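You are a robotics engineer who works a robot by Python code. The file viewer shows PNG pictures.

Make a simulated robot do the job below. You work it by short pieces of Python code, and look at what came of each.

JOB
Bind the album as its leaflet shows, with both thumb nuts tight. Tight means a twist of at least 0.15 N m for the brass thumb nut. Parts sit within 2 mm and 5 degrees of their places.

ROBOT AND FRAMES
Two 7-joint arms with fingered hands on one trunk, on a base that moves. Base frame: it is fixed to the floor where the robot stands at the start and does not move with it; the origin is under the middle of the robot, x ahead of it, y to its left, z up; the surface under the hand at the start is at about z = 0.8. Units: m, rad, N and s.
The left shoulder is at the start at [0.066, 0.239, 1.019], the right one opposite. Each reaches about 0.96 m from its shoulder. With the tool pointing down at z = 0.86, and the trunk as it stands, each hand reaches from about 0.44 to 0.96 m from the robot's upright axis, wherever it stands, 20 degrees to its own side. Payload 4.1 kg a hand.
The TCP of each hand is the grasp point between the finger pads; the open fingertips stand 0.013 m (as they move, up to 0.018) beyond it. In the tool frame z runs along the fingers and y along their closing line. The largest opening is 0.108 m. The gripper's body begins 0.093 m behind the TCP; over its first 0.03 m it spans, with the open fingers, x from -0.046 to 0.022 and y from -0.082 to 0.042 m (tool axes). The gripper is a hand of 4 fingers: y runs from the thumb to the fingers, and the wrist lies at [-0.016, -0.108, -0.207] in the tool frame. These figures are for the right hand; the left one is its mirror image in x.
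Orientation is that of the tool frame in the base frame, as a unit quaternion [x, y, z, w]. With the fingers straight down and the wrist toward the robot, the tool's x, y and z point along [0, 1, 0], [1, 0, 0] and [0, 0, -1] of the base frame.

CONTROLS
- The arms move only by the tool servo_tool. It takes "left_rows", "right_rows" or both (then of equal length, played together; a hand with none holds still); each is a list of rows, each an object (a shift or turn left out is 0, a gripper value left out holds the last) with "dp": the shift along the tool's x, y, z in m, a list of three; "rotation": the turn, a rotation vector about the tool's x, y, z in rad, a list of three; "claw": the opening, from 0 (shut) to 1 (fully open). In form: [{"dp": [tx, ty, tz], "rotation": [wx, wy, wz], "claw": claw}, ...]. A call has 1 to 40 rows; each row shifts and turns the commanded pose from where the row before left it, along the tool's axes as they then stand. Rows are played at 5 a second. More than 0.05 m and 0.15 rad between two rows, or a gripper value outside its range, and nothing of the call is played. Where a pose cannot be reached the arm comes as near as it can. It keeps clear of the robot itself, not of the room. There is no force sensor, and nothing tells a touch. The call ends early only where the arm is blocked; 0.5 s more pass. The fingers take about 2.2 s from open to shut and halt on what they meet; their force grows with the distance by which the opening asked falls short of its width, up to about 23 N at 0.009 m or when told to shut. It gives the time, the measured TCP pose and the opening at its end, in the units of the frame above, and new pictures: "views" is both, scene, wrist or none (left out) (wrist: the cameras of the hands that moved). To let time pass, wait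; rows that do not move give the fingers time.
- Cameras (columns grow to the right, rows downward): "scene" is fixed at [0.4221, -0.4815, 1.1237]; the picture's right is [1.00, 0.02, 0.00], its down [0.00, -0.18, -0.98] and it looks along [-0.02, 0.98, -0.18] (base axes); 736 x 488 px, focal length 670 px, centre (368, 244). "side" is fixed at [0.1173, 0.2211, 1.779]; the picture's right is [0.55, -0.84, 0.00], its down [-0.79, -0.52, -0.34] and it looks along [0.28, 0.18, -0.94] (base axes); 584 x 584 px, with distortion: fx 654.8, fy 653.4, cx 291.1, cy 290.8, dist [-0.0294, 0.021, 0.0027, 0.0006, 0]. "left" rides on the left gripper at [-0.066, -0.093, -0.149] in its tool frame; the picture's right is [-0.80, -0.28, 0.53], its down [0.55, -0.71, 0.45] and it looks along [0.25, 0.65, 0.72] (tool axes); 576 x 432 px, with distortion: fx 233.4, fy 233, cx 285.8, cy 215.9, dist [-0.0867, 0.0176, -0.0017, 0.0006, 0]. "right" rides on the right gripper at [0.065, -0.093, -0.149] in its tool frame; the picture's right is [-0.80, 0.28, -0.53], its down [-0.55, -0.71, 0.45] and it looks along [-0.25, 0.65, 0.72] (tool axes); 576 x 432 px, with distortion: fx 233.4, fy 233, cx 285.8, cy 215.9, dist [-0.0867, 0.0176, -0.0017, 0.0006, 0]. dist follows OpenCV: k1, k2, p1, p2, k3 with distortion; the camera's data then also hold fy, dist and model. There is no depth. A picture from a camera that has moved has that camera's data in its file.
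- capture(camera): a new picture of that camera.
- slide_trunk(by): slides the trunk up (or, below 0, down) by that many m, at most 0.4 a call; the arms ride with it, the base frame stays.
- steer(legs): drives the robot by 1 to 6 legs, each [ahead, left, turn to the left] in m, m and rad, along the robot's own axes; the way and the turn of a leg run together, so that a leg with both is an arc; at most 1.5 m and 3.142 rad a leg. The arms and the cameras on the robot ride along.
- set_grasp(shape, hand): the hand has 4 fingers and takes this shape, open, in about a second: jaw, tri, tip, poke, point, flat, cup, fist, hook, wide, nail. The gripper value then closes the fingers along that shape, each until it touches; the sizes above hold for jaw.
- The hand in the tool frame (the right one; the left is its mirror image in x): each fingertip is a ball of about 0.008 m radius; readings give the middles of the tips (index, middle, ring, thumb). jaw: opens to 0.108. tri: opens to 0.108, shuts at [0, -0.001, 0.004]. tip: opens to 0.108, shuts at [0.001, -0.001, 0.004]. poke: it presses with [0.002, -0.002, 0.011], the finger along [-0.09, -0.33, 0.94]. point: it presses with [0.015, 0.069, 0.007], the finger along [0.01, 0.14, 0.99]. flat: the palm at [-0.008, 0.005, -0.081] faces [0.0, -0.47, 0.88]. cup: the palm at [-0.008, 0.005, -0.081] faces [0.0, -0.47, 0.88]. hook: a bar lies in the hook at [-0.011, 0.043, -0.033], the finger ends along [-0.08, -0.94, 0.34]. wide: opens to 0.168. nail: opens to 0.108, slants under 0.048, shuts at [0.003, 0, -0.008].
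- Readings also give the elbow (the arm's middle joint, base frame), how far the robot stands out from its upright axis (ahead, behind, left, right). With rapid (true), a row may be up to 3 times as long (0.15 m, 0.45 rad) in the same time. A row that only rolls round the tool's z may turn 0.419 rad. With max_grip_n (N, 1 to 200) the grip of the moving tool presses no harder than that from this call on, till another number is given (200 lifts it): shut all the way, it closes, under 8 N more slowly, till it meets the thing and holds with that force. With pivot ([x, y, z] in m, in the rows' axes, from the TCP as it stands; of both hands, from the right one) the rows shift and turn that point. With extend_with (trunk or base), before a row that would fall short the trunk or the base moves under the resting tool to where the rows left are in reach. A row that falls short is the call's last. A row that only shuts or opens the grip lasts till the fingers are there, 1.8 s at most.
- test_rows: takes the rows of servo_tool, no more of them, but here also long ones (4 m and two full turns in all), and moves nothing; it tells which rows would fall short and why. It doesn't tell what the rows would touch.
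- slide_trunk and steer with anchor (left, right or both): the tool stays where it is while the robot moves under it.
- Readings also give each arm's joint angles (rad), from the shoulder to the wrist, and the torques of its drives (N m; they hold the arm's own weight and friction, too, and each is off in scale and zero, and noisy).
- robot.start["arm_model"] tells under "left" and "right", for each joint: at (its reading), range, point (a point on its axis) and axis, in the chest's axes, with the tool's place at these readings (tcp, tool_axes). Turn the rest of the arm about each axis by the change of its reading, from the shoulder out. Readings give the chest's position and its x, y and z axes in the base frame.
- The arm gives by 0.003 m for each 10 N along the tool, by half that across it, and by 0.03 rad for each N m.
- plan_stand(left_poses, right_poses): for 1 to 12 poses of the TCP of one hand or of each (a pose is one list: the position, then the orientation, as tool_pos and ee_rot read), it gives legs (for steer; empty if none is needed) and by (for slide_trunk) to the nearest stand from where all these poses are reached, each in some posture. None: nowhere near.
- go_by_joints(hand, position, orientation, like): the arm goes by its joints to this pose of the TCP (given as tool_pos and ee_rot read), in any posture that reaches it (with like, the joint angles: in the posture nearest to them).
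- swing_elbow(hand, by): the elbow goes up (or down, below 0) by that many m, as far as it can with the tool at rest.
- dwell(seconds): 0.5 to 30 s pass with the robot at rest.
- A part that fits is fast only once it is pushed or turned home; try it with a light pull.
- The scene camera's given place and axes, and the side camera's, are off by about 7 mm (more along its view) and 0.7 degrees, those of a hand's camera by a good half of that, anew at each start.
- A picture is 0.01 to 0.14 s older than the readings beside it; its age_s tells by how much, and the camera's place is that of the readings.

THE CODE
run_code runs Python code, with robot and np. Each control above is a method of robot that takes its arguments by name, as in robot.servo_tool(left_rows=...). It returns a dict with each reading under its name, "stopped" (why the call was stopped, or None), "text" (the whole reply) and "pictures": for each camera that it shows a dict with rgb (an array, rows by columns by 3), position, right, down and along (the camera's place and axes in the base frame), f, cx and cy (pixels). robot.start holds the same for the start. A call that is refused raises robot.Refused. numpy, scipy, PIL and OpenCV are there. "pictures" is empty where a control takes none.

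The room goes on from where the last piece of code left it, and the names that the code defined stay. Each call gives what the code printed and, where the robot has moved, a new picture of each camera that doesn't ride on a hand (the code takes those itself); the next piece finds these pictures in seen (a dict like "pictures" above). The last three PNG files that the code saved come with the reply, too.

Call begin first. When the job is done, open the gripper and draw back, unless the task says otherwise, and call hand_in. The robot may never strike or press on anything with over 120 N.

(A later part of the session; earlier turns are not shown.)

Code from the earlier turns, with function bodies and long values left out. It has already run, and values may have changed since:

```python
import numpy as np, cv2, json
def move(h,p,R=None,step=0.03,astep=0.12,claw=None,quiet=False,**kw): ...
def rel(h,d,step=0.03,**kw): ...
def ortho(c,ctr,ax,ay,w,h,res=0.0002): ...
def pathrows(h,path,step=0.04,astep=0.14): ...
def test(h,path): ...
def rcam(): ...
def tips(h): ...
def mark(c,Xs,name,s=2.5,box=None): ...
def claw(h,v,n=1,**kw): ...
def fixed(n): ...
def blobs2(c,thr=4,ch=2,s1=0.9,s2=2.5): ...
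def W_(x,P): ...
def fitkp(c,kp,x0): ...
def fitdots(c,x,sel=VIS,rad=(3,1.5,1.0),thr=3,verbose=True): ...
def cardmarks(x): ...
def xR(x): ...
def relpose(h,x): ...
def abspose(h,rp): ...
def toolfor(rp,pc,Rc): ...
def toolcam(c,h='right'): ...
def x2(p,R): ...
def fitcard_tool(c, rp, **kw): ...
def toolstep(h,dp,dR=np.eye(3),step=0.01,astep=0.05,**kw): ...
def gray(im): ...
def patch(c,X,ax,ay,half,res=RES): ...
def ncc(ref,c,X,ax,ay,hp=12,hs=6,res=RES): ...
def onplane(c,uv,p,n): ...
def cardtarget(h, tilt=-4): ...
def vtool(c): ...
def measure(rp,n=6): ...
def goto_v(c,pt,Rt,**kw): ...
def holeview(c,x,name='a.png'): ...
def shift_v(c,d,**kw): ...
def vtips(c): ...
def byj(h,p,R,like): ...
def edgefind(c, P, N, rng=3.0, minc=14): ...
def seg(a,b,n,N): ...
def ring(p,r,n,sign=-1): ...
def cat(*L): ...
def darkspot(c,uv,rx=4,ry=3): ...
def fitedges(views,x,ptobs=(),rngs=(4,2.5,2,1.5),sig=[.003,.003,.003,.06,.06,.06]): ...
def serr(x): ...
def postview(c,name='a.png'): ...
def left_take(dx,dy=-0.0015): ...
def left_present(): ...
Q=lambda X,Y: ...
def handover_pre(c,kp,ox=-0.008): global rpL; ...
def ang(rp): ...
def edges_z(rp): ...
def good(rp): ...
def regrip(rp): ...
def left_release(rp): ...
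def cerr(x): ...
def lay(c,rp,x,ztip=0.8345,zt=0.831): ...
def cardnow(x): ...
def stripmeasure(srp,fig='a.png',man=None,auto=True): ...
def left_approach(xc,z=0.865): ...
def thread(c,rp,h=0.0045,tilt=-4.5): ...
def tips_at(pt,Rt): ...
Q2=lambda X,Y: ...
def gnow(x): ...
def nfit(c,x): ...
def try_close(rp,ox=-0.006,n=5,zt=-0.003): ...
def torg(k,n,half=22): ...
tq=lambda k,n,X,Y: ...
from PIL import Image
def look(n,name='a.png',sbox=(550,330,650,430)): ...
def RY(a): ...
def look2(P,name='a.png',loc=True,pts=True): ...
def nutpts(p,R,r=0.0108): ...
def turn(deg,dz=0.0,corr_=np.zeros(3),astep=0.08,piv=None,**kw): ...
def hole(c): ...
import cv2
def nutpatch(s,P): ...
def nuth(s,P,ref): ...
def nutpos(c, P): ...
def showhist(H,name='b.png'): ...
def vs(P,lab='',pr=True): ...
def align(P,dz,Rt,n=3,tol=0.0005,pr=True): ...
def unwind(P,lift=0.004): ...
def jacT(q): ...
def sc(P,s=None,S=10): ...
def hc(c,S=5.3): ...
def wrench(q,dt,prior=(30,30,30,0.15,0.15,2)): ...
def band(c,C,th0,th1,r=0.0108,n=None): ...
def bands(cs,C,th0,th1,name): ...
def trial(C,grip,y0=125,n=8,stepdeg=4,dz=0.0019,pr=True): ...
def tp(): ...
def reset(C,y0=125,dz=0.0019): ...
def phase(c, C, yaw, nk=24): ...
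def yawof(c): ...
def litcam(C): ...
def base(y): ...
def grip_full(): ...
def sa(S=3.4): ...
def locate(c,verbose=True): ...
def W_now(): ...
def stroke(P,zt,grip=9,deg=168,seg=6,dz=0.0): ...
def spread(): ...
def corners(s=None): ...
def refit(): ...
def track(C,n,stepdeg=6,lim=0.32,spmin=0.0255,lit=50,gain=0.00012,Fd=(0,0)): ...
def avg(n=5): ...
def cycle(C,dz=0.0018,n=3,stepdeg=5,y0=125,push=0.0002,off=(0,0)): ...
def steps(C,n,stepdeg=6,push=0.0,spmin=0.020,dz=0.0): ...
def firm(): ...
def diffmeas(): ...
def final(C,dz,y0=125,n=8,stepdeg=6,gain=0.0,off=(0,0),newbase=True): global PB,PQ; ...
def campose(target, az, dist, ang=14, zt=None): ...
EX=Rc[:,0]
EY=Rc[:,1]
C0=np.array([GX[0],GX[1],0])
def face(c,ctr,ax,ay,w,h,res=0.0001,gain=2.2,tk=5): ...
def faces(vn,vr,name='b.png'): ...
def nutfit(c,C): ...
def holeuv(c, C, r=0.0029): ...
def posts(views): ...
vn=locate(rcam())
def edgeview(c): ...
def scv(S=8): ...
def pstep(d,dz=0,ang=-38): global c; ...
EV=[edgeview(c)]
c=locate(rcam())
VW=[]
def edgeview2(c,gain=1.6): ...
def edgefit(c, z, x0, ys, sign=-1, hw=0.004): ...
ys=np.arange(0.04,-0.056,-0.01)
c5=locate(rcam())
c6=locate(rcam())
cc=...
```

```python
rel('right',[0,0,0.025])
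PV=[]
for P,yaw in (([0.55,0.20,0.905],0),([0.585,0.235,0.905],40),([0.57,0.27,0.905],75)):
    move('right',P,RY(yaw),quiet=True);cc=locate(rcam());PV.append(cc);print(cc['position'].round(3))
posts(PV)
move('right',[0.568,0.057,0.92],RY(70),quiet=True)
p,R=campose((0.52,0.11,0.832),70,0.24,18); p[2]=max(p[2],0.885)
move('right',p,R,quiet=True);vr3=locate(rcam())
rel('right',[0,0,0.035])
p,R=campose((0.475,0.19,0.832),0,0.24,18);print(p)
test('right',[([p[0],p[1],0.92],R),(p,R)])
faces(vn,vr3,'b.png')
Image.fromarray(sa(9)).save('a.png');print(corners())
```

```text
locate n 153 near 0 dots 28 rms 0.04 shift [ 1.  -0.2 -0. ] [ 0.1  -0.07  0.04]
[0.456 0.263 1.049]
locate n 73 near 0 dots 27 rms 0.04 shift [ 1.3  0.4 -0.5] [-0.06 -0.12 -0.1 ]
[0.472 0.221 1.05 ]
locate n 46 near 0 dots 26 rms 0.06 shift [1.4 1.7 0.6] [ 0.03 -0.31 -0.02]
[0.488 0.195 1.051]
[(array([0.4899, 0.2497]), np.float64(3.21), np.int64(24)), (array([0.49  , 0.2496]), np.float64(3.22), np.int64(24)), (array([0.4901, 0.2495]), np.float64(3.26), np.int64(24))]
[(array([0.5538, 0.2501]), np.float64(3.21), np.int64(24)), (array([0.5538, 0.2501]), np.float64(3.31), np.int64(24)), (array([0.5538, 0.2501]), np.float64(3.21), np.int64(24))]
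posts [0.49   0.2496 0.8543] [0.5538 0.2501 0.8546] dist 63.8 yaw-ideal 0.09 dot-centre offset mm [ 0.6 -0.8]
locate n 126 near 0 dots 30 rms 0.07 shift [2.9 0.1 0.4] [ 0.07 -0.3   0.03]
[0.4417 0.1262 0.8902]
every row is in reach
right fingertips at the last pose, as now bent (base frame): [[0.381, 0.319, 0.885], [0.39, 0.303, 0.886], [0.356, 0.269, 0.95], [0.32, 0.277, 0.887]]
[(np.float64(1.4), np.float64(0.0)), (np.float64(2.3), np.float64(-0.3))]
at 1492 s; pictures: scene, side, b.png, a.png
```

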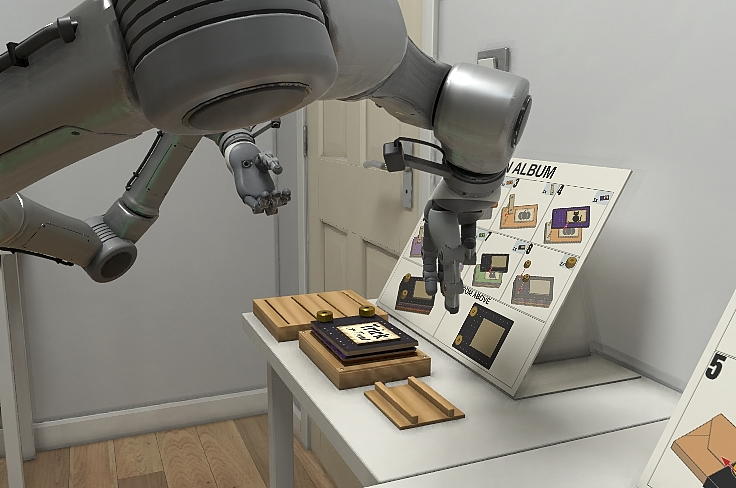

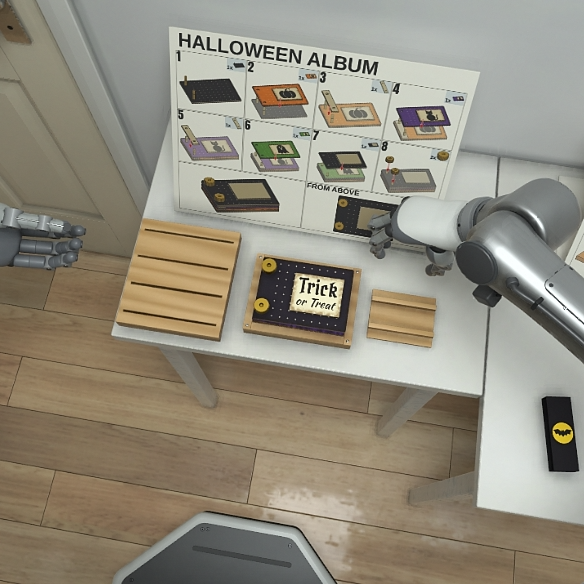

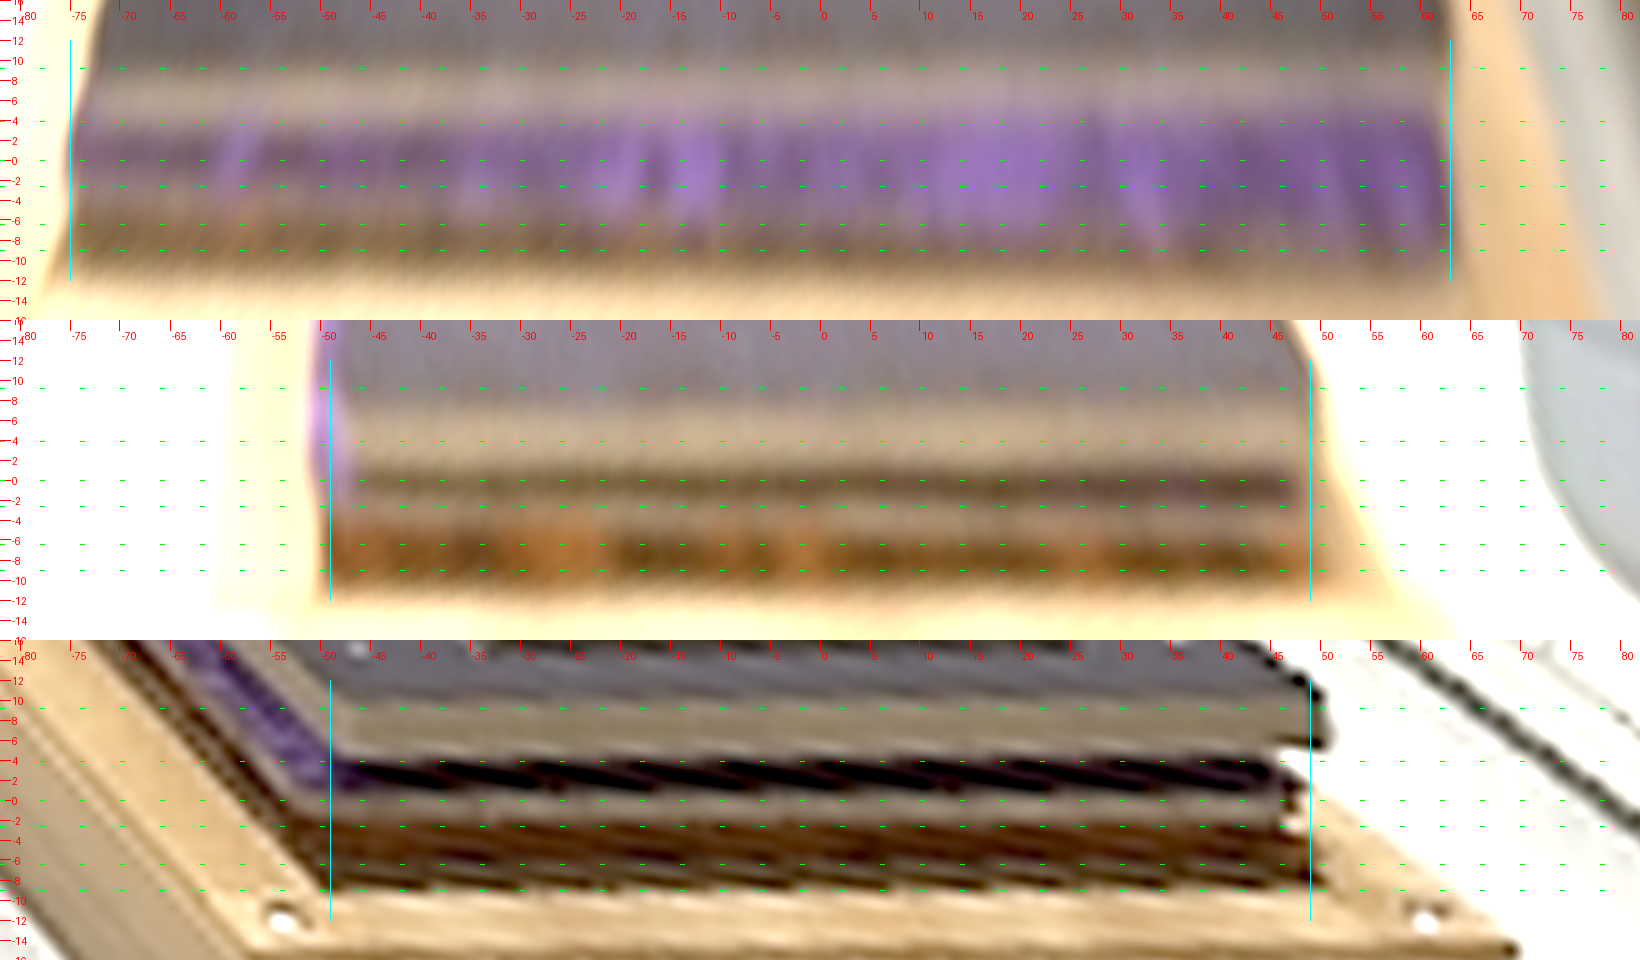

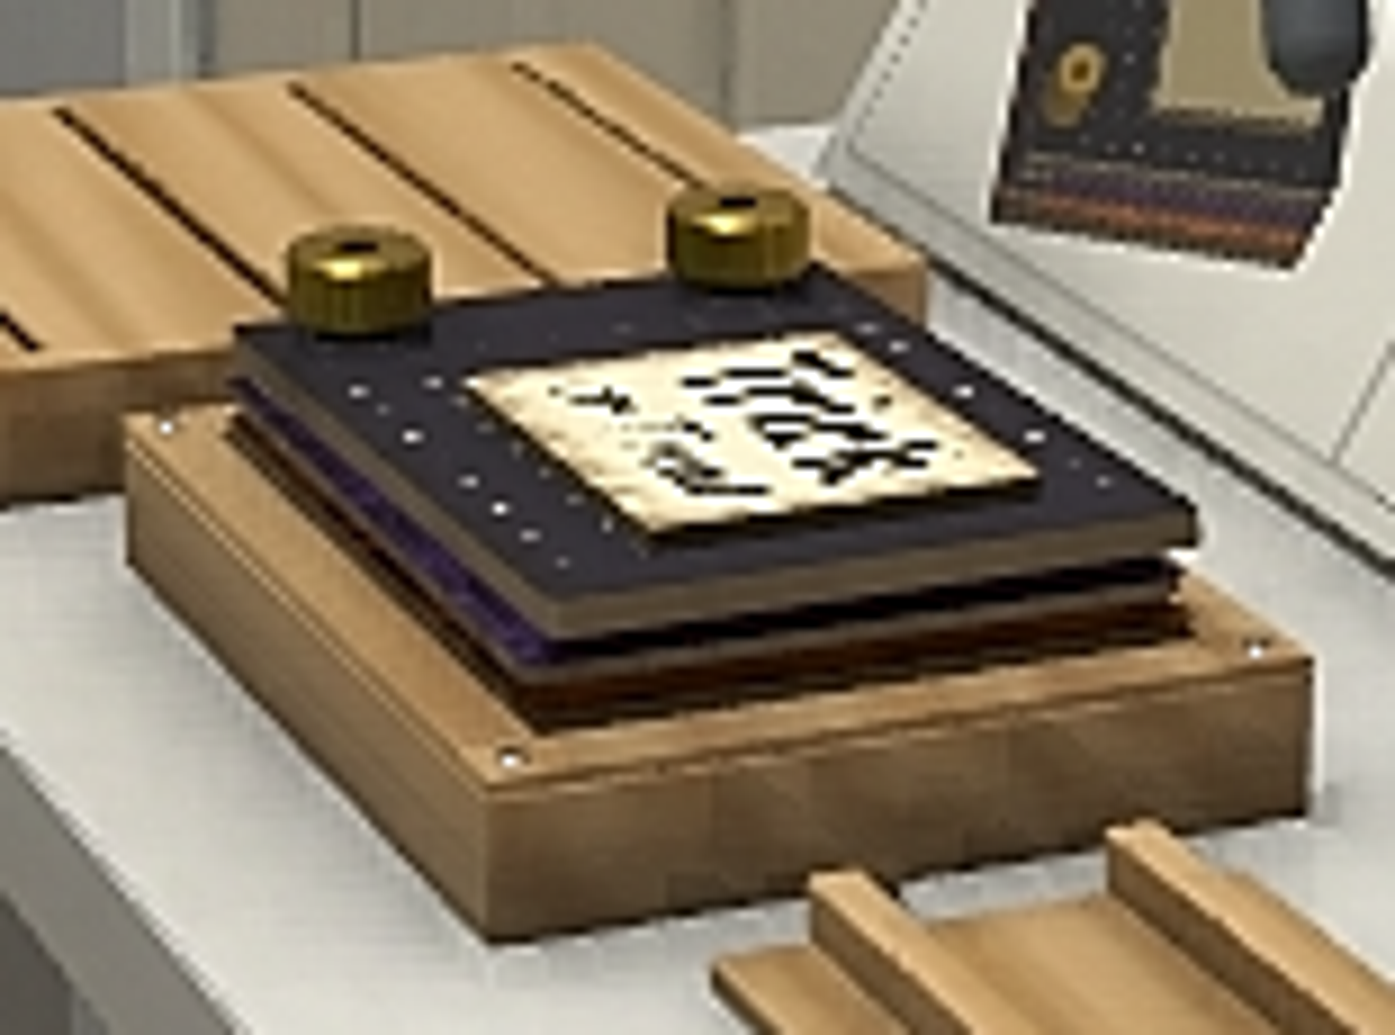

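```python
R=RY(-38);th=np.array([-0.0042,-0.0373,0.0032]);P=np.array([0.456,0.146,0.835])-R@th
move('right',[0.52,0.12,0.92],RY(10),quiet=True)
move('right',P+[0,0,0.06],R)
move('right',P+[0,0,0.02],R,step=0.015)
c=locate(rcam());print(vtips(c).round(4))
shift_v(c,np.array([0.490,0.125,0.844])-vtool(c)[0],step=0.008)
c=locate(rcam());print(vtool(c)[0].round(4))
shift_v(c,np.array([0.4925,0.1225,0.8392])-vtool(c)[0],step=0.003)
c=locate(rcam());print(vtool(c)[0].round(4))
Tq0=avg(4).mean(0)
EV=[edgeview(c)]
def pstep2(d,z=0.8390,ang=-15):
    dz=np.clip(z-vtool(c)[0][2],-0.001,0.001)*0.6
    pstep(d,dz,ang)
    ys=np.arange(0.02,-0.031,-0.01);print('   edge',edgefit(c,0.8319,-0.050,ys).round(2),'cam x',c['position'][0].round(4))
for i in range(4): pstep2(0.0012)
Image.fromarray(np.vstack(EV[-5:])).save('a.png');Image.fromarray(scv()).save('b.png')
```

```text
right at [0.4884 0.1263 0.8969] err mm [ 0.4 -0.1 -1.3] deg [-0.28  0.17  0.1 ]
right at [0.4898 0.1262 0.8585] err mm [ 1.8 -0.1  0.3] deg [0.08 0.14 0.35]
locate n 40 near 0 dots 30 rms 0.08 shift [ 0.1 -1.5  0.8] [-0.06 -0.34  0.09]
[[0.5227 0.1107 0.8533]
 [0.5133 0.0961 0.8547]
 [0.4666 0.1087 0.9174]
 [0.4569 0.1454 0.856 ]]
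locate n 39 near 0 dots 30 rms 0.09 shift [ 0.1 -0.9  0.8] [ 0.07 -0.37  0.09]
[0.4903 0.1246 0.8446]
locate n 38 near 0 dots 30 rms 0.07 shift [-0.4 -0.8 -0.1] [ 0.05 -0.43  0.04]
[0.4916 0.1234 0.8396]
thumb [0.4612 0.1422 0.8361] tcp [0.4933 0.1224 0.8385] tool [-0.0039 -0.0375  0.0026] w [ 0.1  0.1 -0.1  0.  -0.   0. ] [ 1.9 -0.3  2.7 -0.3]
   edge [-50.81 -51.14 -50.85 -50.97 -50.92 -50.95] cam x 0.4577
thumb [0.4624 0.1423 0.8365] tcp [0.4945 0.1224 0.839 ] tool [-0.0039 -0.0375  0.0026] w [ 0.  0. -0. -0. -0.  0.] [ 1.9 -0.3  2.7 -0.3]
   edge [-51.09 -50.77 -50.73 -50.95 -50.77 -50.83] cam x 0.4587
thumb [0.4628 0.1412 0.8348] tcp [0.4957 0.1212 0.8383] tool [-0.0043 -0.0383  0.0036] w [ 0.1  0.2 -0.  -0.   0.   0. ] [ 2.2 -0.5  2.7 -0.5]
   edge [-51.08 -50.77 -50.81 -50.98 -50.87 -51.16] cam x 0.46
thumb [0.4642 0.1409 0.8357] tcp [0.4959 0.1211 0.8384] tool [-0.0037 -0.0372  0.0028] w [ 0.6  1.  -0.7 -0.   0.   0. ] [ 2.  -0.5  2.8 -0.3]
   edge [-51.09 -50.82 -50.76 -50.87 -50.94 -51.01] cam x 0.4601
at 1507 s; pictures: scene, side, a.png, b.png
```

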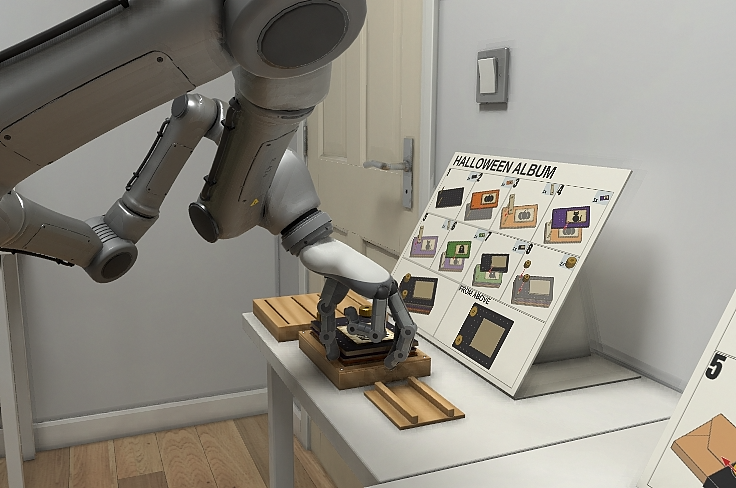

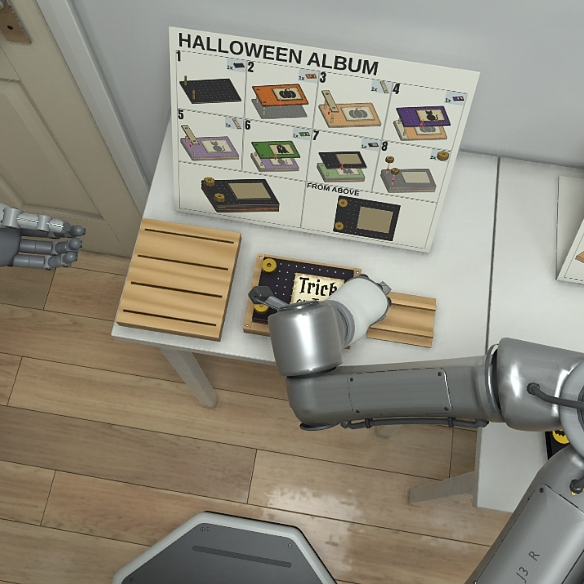

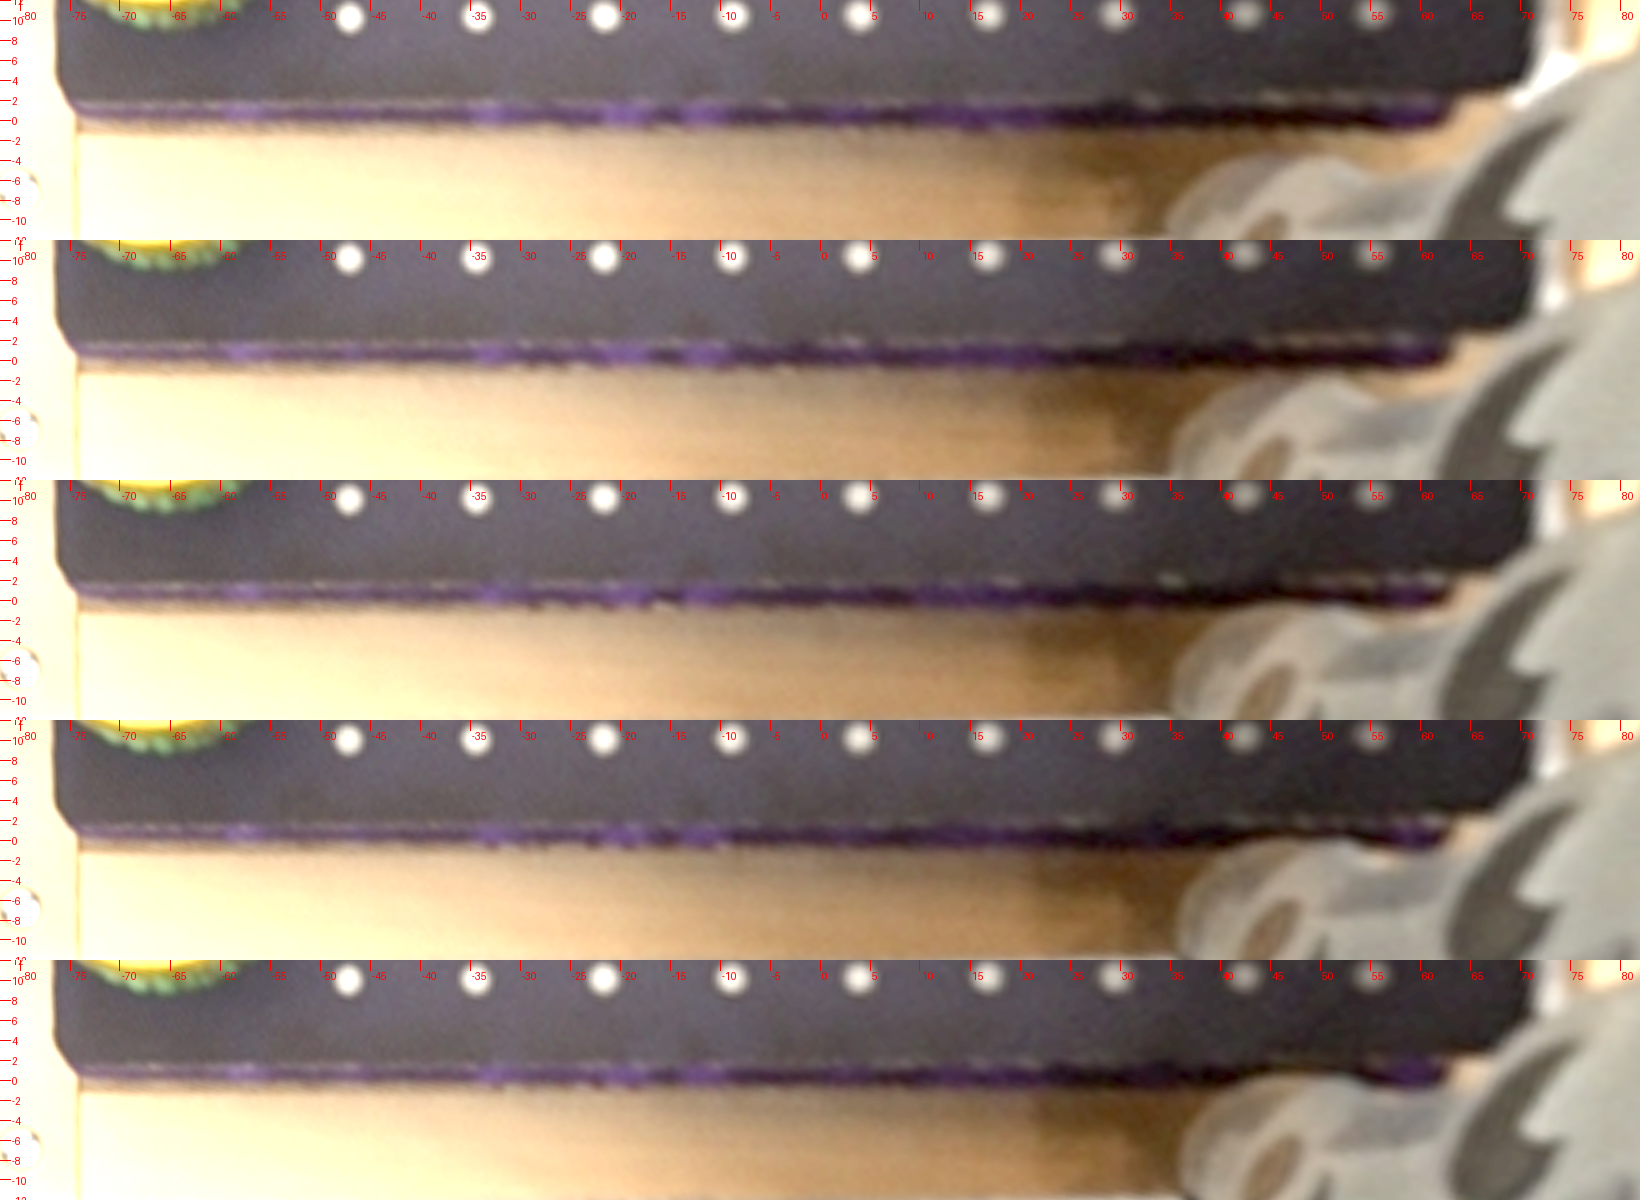

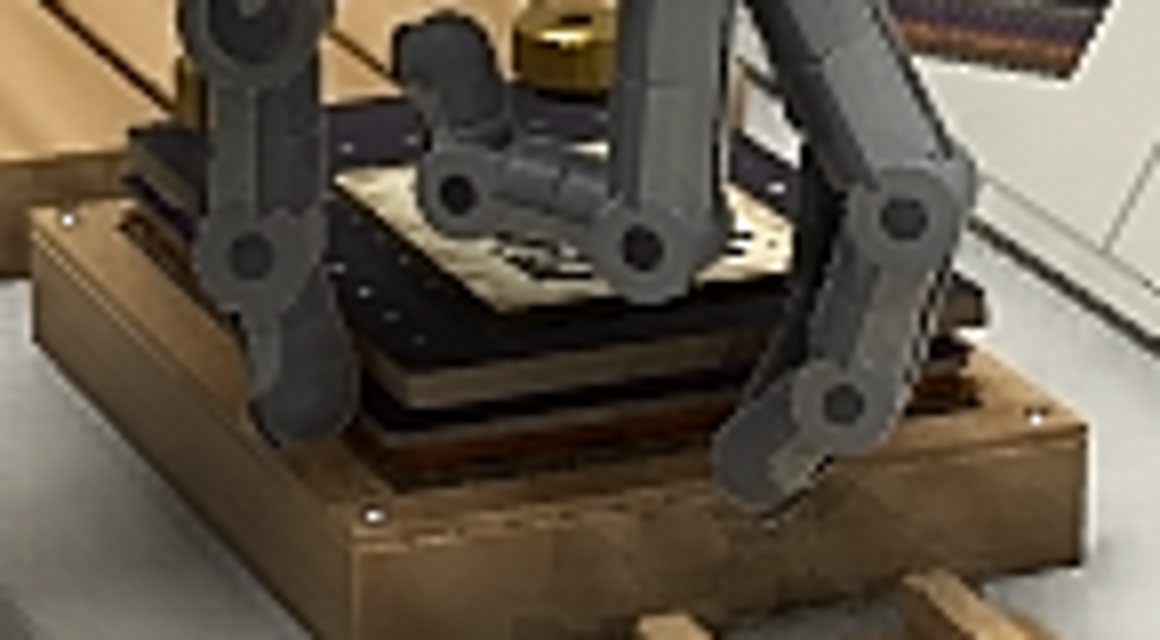

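```python
for i in range(4): pstep2(0.0012,z=0.8386)
Image.fromarray(np.vstack(EV[-5:])).save('a.png');Image.fromarray(scv()).save('b.png')
```

```text
thumb [0.4647 0.1408 0.8359] tcp [0.4969 0.1207 0.8389] tool [-0.0037 -0.0378  0.0032] w [ 0.9  1.8 -0.5 -0.   0.1  0. ] [ 2.  -0.5  2.8 -0.3]
   edge [-51.02 -50.82 -50.79 -50.85 -50.94 -50.84] cam x 0.4611
thumb [0.4655 0.1404 0.8359] tcp [0.4977 0.1203 0.8389] tool [-0.0037 -0.0378  0.0032] w [ 1.4  3.4  0.2 -0.   0.1  0. ] [ 2.2 -0.6  3.1 -0.3]
   edge [-50.92 -50.92 -50.66 -50.95 -50.97 -50.89] cam x 0.462
thumb [0.4665 0.1403 0.8358] tcp [0.4987 0.1201 0.8387] tool [-0.0035 -0.0378  0.0032] w [ 2.9  4.9  0.4 -0.1  0.1  0.1] [2.7 0.3 3.8 0.9]
   edge [-51.11 -50.7  -50.69 -50.66 -50.59 -50.84] cam x 0.4627
thumb [0.4661 0.1404 0.8366] tcp [0.4983 0.1202 0.8396] tool [-0.0035 -0.0378  0.0032] w [ 2.9  5.9  0.6 -0.1  0.1  0.1] [2.8 0.  4.5 1.1]
   edge [-50.3  -50.31 -50.28 -50.28 -50.32 -50.29] cam x 0.4623
at 1514 s; pictures: scene, side, a.png, b.png
```

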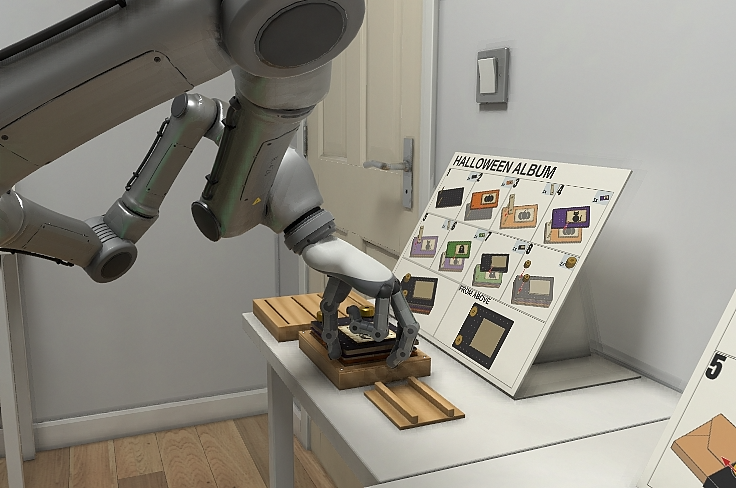

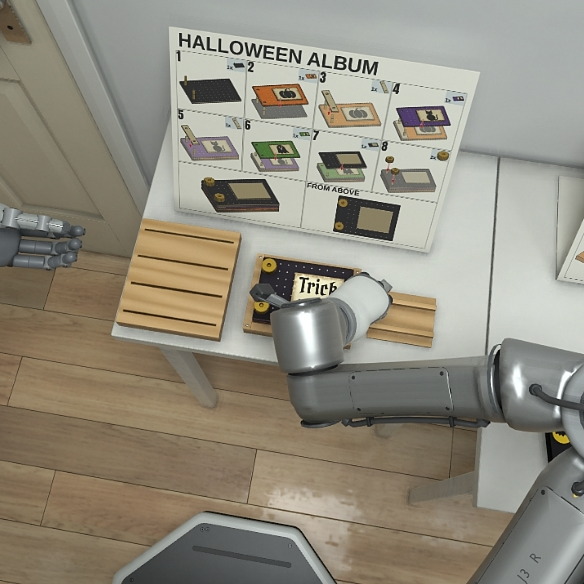

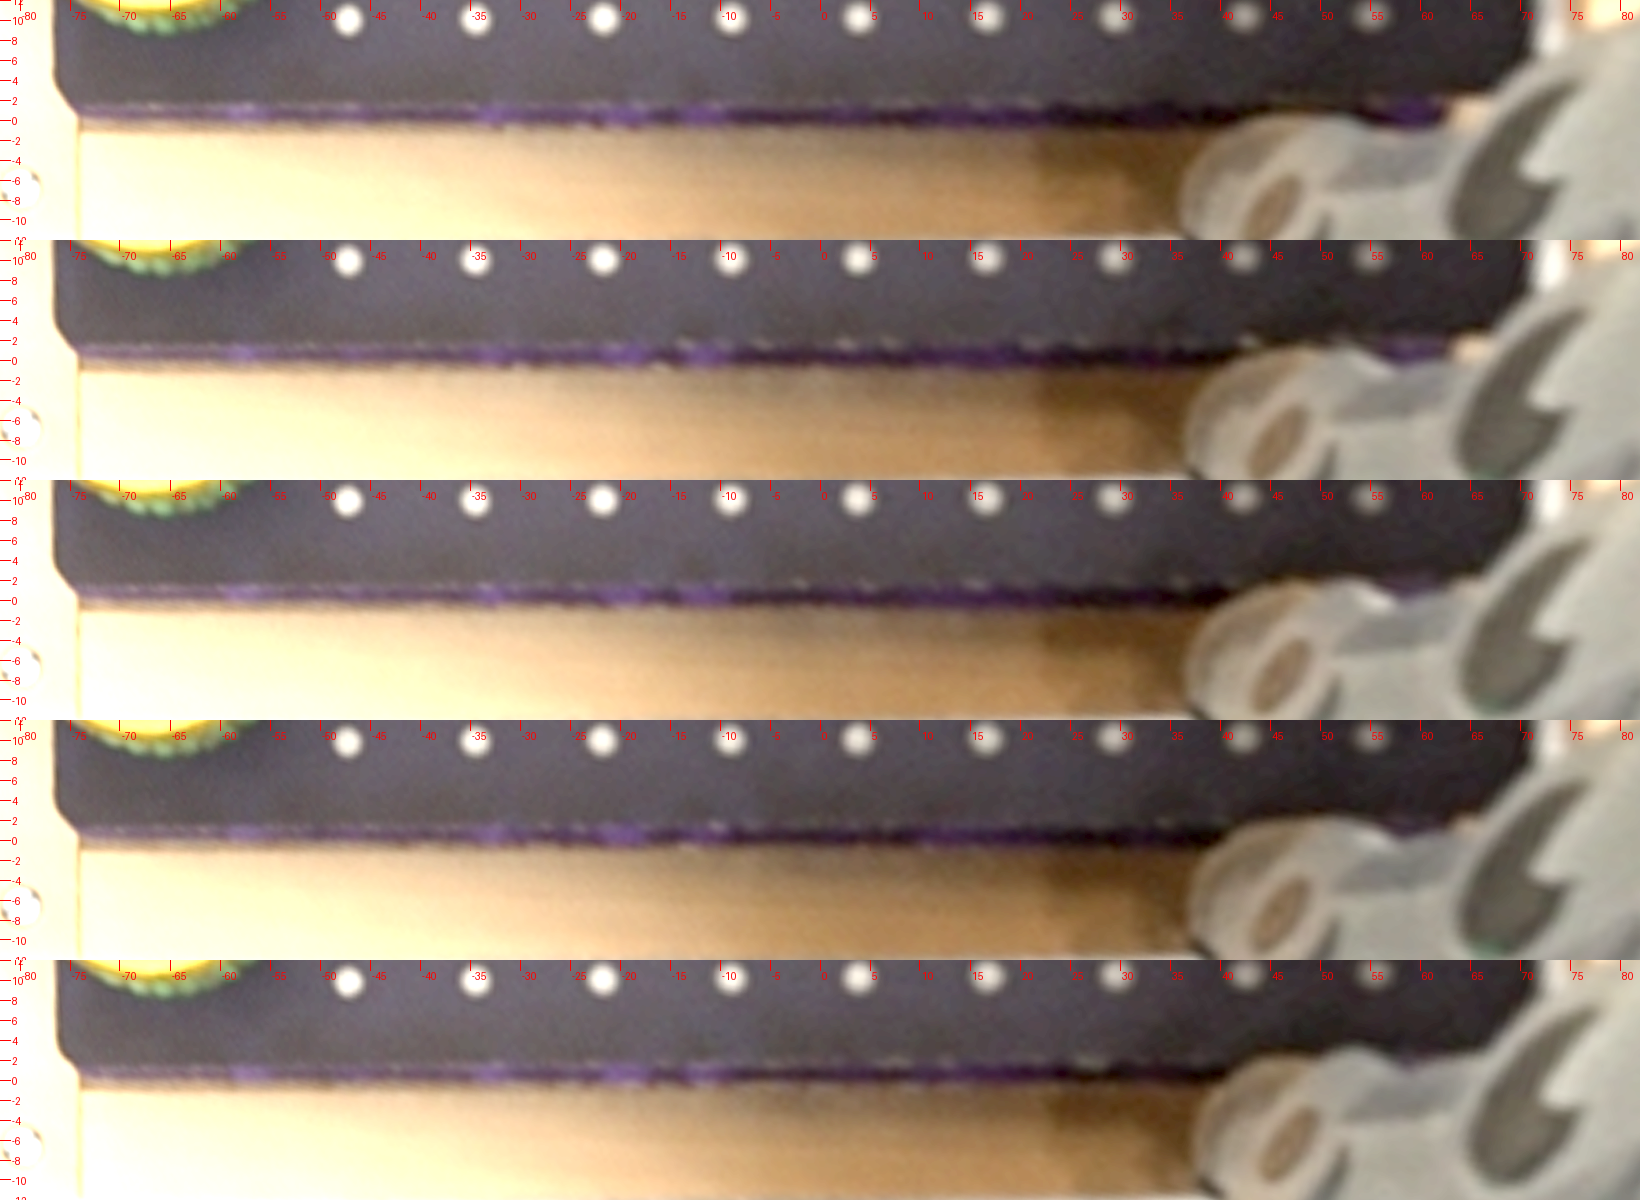

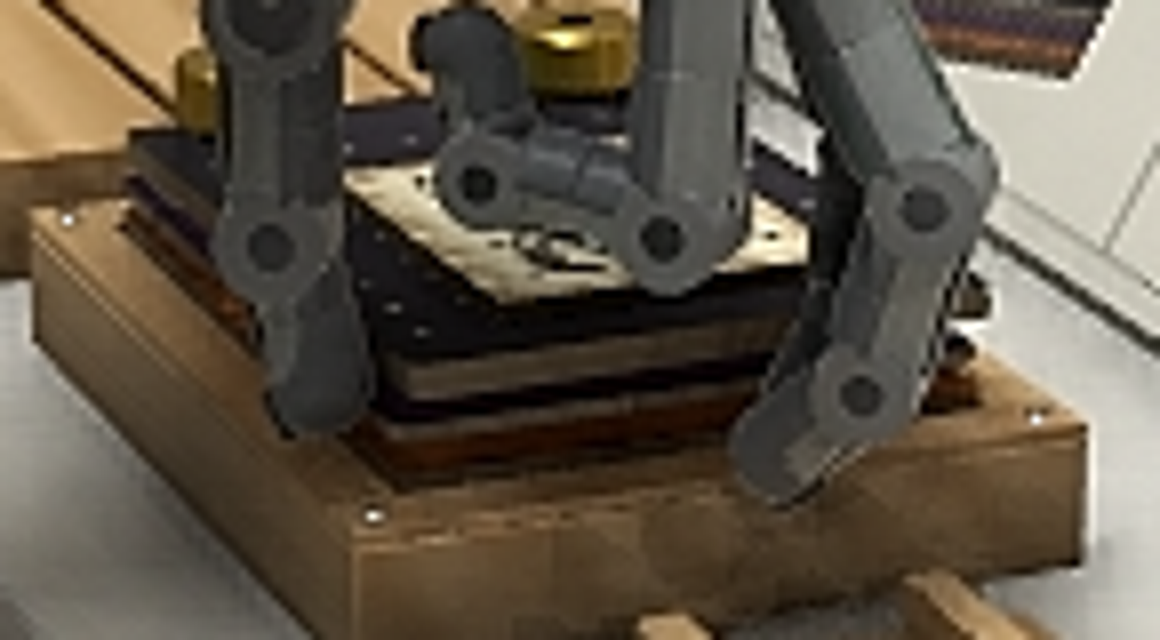

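```python
shift_v(c,[-0.003,0.0008,-0.001],step=0.001)
shift_v(c,[-0.012,0.003,0.0],step=0.002)
print(corners())
rel('right',[0,0,0.035],step=0.01)
print(corners())
cc=refit()
VW=[]
for (P,yaw) in (([0.505,0.075,0.872],-38),([0.515,0.10,0.875],-38),([0.535,0.10,0.875],-10)):
    move('right',[P[0],P[1],0.89],RY(yaw),quiet=True);move('right',P,RY(yaw),quiet=True);cc=locate(rcam());print(cc['position'].round(4));VW.append(cc)
ys=np.arange(0.04,-0.056,-0.01)
for cc in VW:
    e=edgefit(cc,0.8319,-0.050,ys);k=np.polyfit(ys*1e3,e,1);print(e.round(2),'at centre',np.polyval(k,6).round(2),'deg',np.degrees(-k[0]).round(2))
Image.fromarray(np.vstack([edgeview2(x) for x in VW])).save('a.png')
rel('right',[0,0,0.04])
move('right',[0.568,0.057,0.92],RY(70),quiet=True)
p,R=campose((0.52,0.11,0.832),70,0.24,18); p[2]=max(p[2],0.885)
move('right',p,R,quiet=True);vr4=locate(rcam())
faces(VW[2],vr4,'b.png');Image.fromarray(sa(9)).save('c.png');print(corners())
```

```text
[(np.float64(1.7), np.float64(0.0)), (np.float64(2.8), np.float64(-0.2))]
[(np.float64(1.7), np.float64(0.0)), (np.float64(2.3), np.float64(-0.2))]
card offset mm [ 1.  -0.8 18.1] yaw 0.33 thumb [0.5071 0.2019 0.9007]
[ 0.5229  0.1859  0.8411 -0.0065  0.0029  0.0116]
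locate n 37 near 0 dots 29 rms 0.09 shift [ 0.5 -1.   0.7] [-0.06 -0.3   0.  ]
[0.4732 0.1821 1.0186]
locate n 43 near 0 dots 30 rms 0.09 shift [ 0.6 -0.2  0.6] [ 0.03 -0.3  -0.01]
[0.4821 0.2037 1.0216]
locate n 69 near 0 dots 30 rms 0.1 shift [-0.2 -0.4  0.8] [ 0.07 -0.19  0.06]
[0.454  0.1767 1.0198]
[-50.55 -50.57 -50.59 -50.56 -50.52 -50.53 -50.58 -50.72 -50.71 -50.9 ] at centre -50.59 deg -0.17
[-50.08 -50.11 -50.09 -50.21 -50.35 -50.52 -50.52 -50.64 -50.68 -50.83] at centre -50.31 deg -0.5
[-51.39 -51.43 -51.47 -51.43 -51.34 -51.33 -51.45 -51.3  -51.24 -51.26] at centre -51.39 deg 0.12
locate n 125 near 0 dots 30 rms 0.07 shift [2.6 0.7 1.2] [ 0.02 -0.19 -0.02]
[(np.float64(1.7), np.float64(0.0)), (np.float64(3.1), np.float64(-0.2))]
at 1531 s; pictures: scene, side, a.png, b.png, c.png
```

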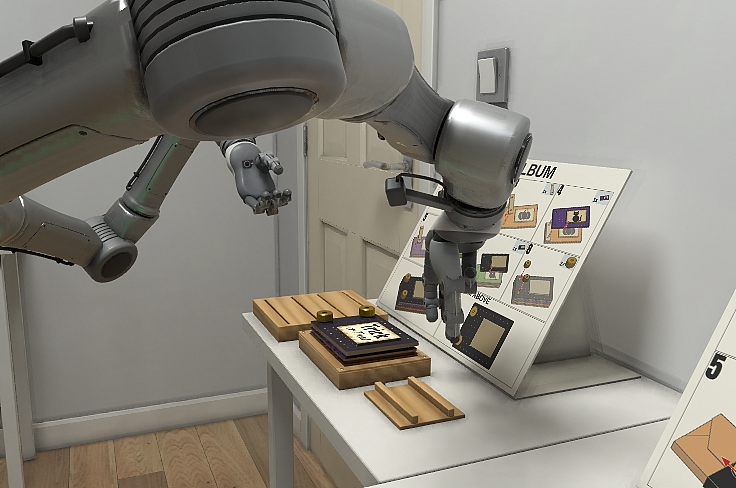

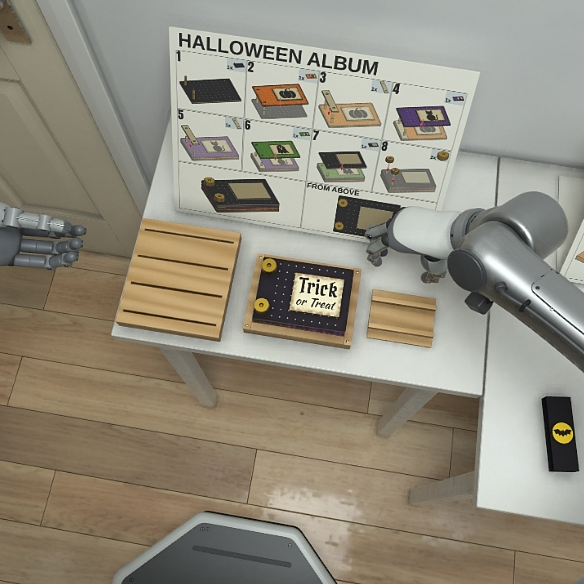

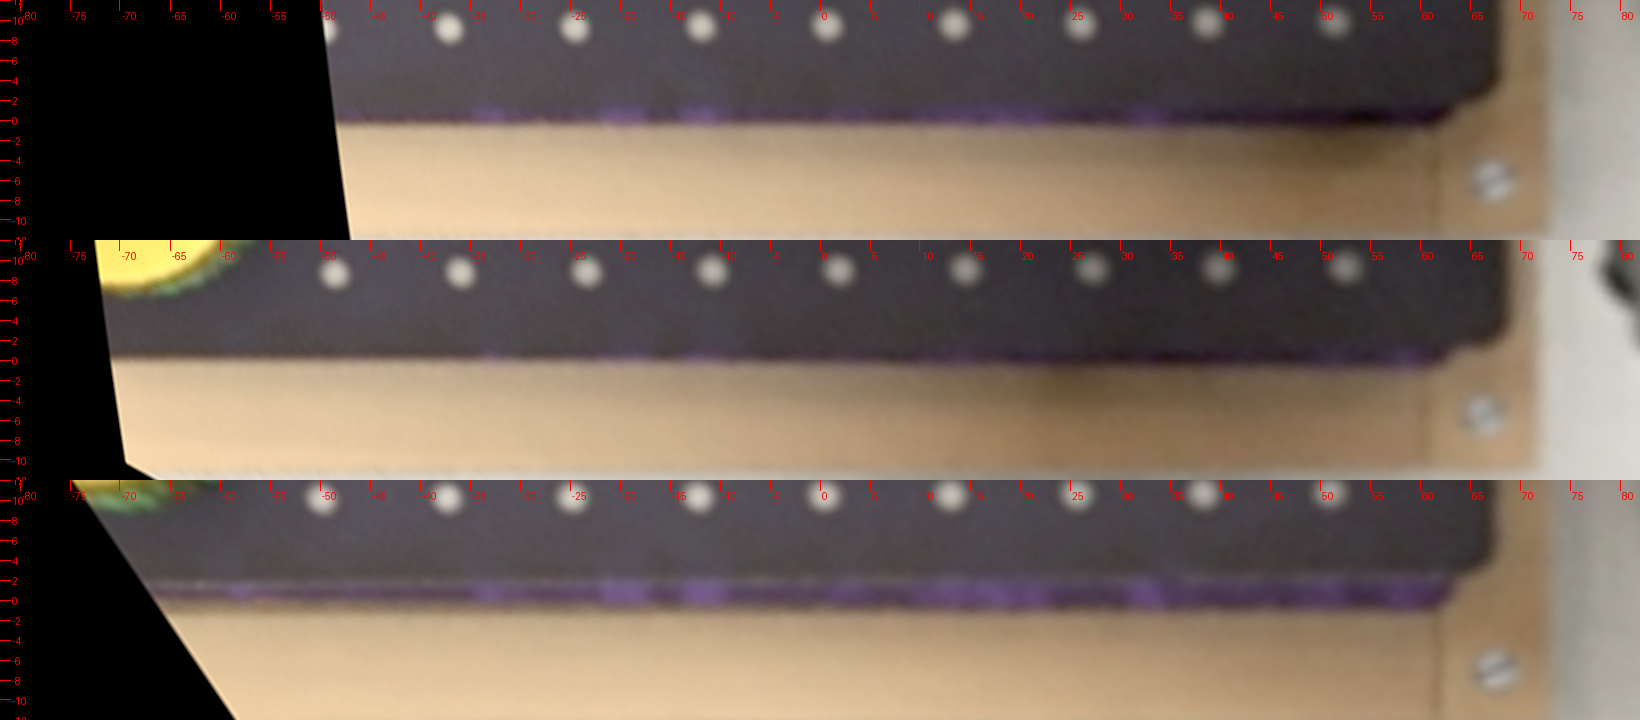

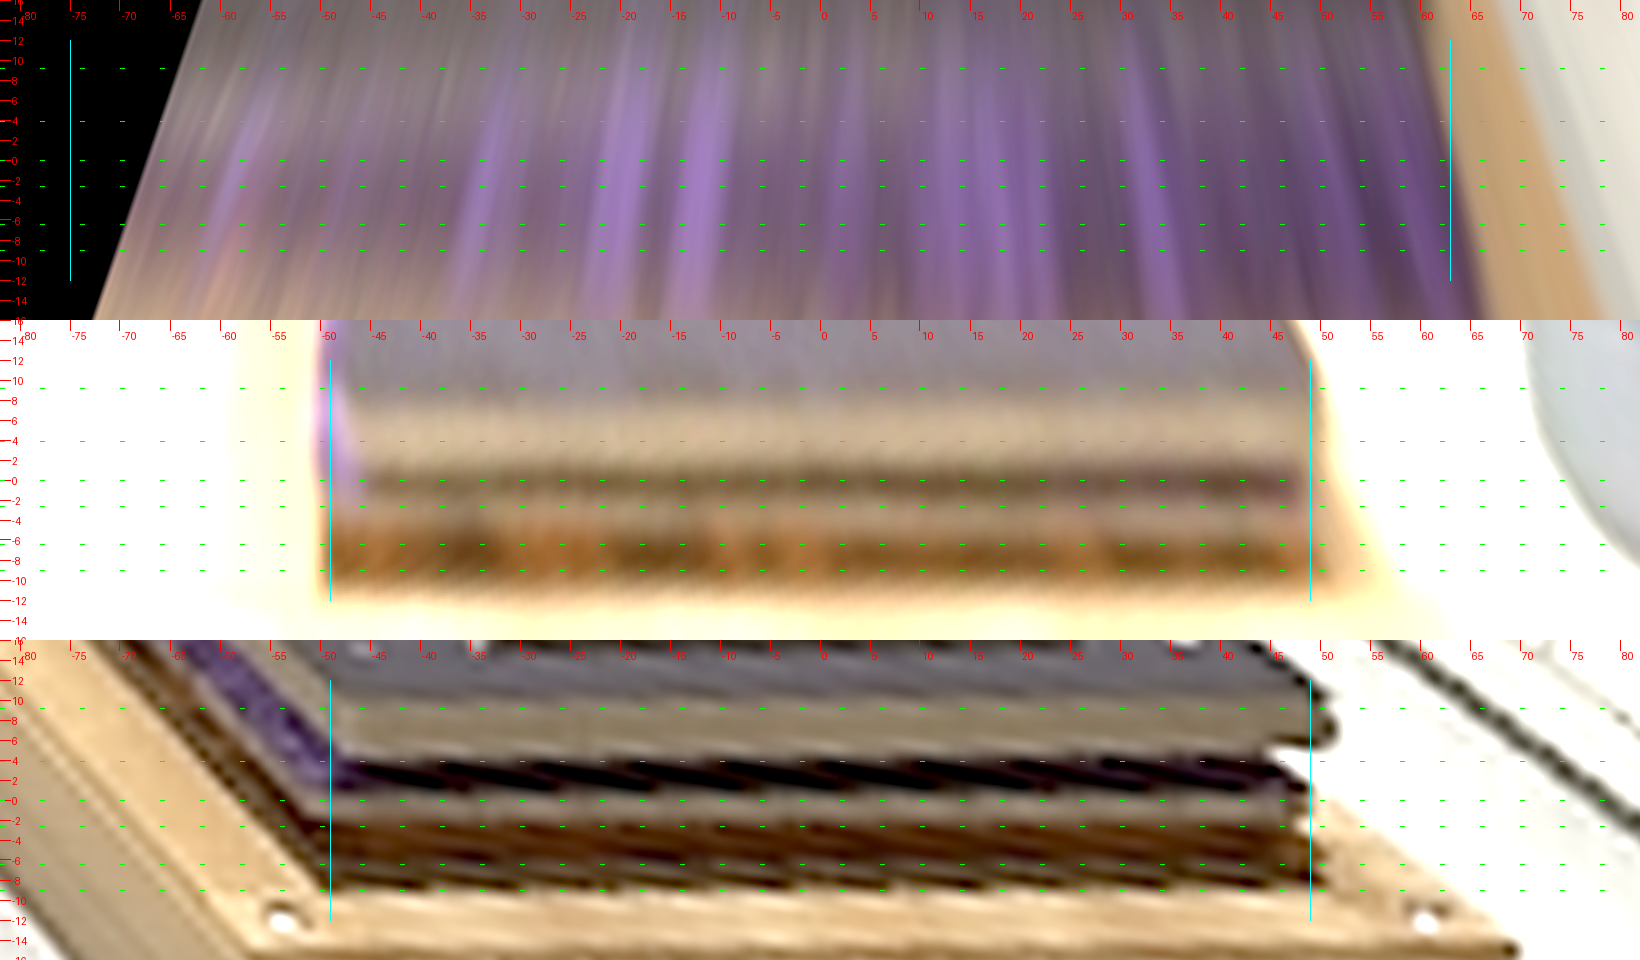

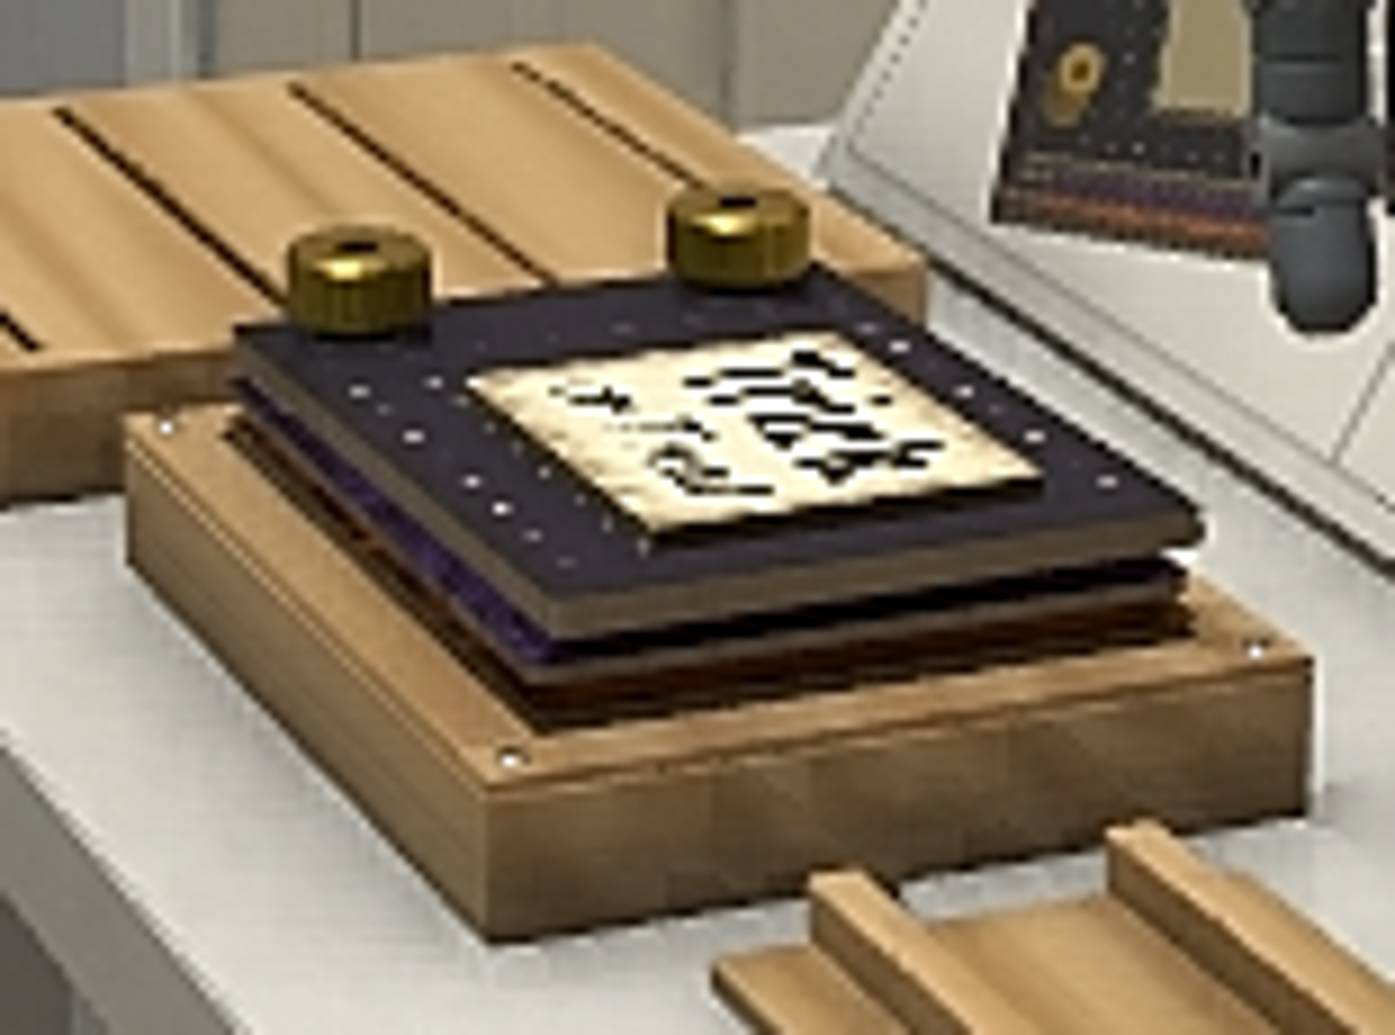

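```python
import types
fs=[k for k,v in globals().items() if isinstance(v,types.FunctionType)];print(fs[-45:])
rel('right',[0,0,0.035])
PV2=[]
for P,yaw in (([0.55,0.20,0.905],0),([0.585,0.235,0.905],40),([0.57,0.27,0.905],75)):
    move('right',P,RY(yaw),quiet=True);cc=locate(rcam());PV2.append(cc)
a,b=posts(PV2)
```

```text
['RY', 'nutpts', 'look2', 'vs', 'turn', 'hole', 'nutpatch', 'nuth', 'nutpos', 'stroke', 'unwind', 'showhist', 'jacT', 'hc', 'wrench', 'band', 'bands', 'trial', 'reset', 'phase', 'yawof', 'litcam', 'grip_full', 'sa', 'W_now', 'spread', 'corners', 'avg', 'cycle', 'steps', 'firm', 'diffmeas', 'final', 'campose', 'face', 'faces', 'nutfit', 'holeuv', 'posts', 'edgeview', 'scv', 'pstep', 'edgeview2', 'edgefit', 'pstep2']
locate n 151 near 0 dots 28 rms 0.04 shift [-0.3 -0.6 -0.6] [ 0.17 -0.05 -0.19]
locate n 72 near 0 dots 27 rms 0.04 shift [ 1.7  0.7 -0. ] [-0.09 -0.06 -0.05]
locate n 46 near 0 dots 26 rms 0.07 shift [0.8 0.9 0.4] [ 0.04 -0.1   0.09]
[(array([0.4899, 0.2499]), np.float64(3.2), np.int64(24)), (array([0.4901, 0.2498]), np.float64(3.21), np.int64(24)), (array([0.49  , 0.2498]), np.float64(3.29), np.int64(24))]
[(array([0.5538, 0.2503]), np.float64(3.21), np.int64(24)), (array([0.5538, 0.2503]), np.float64(3.3), np.int64(24)), (array([0.5538, 0.2502]), np.float64(3.29), np.int64(24))]
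posts [0.49   0.2498 0.8544] [0.5538 0.2503 0.8546] dist 63.8 yaw-ideal 0.04 dot-centre offset mm [ 0.5 -0.6]
at 1537 s; pictures: scene, side
```

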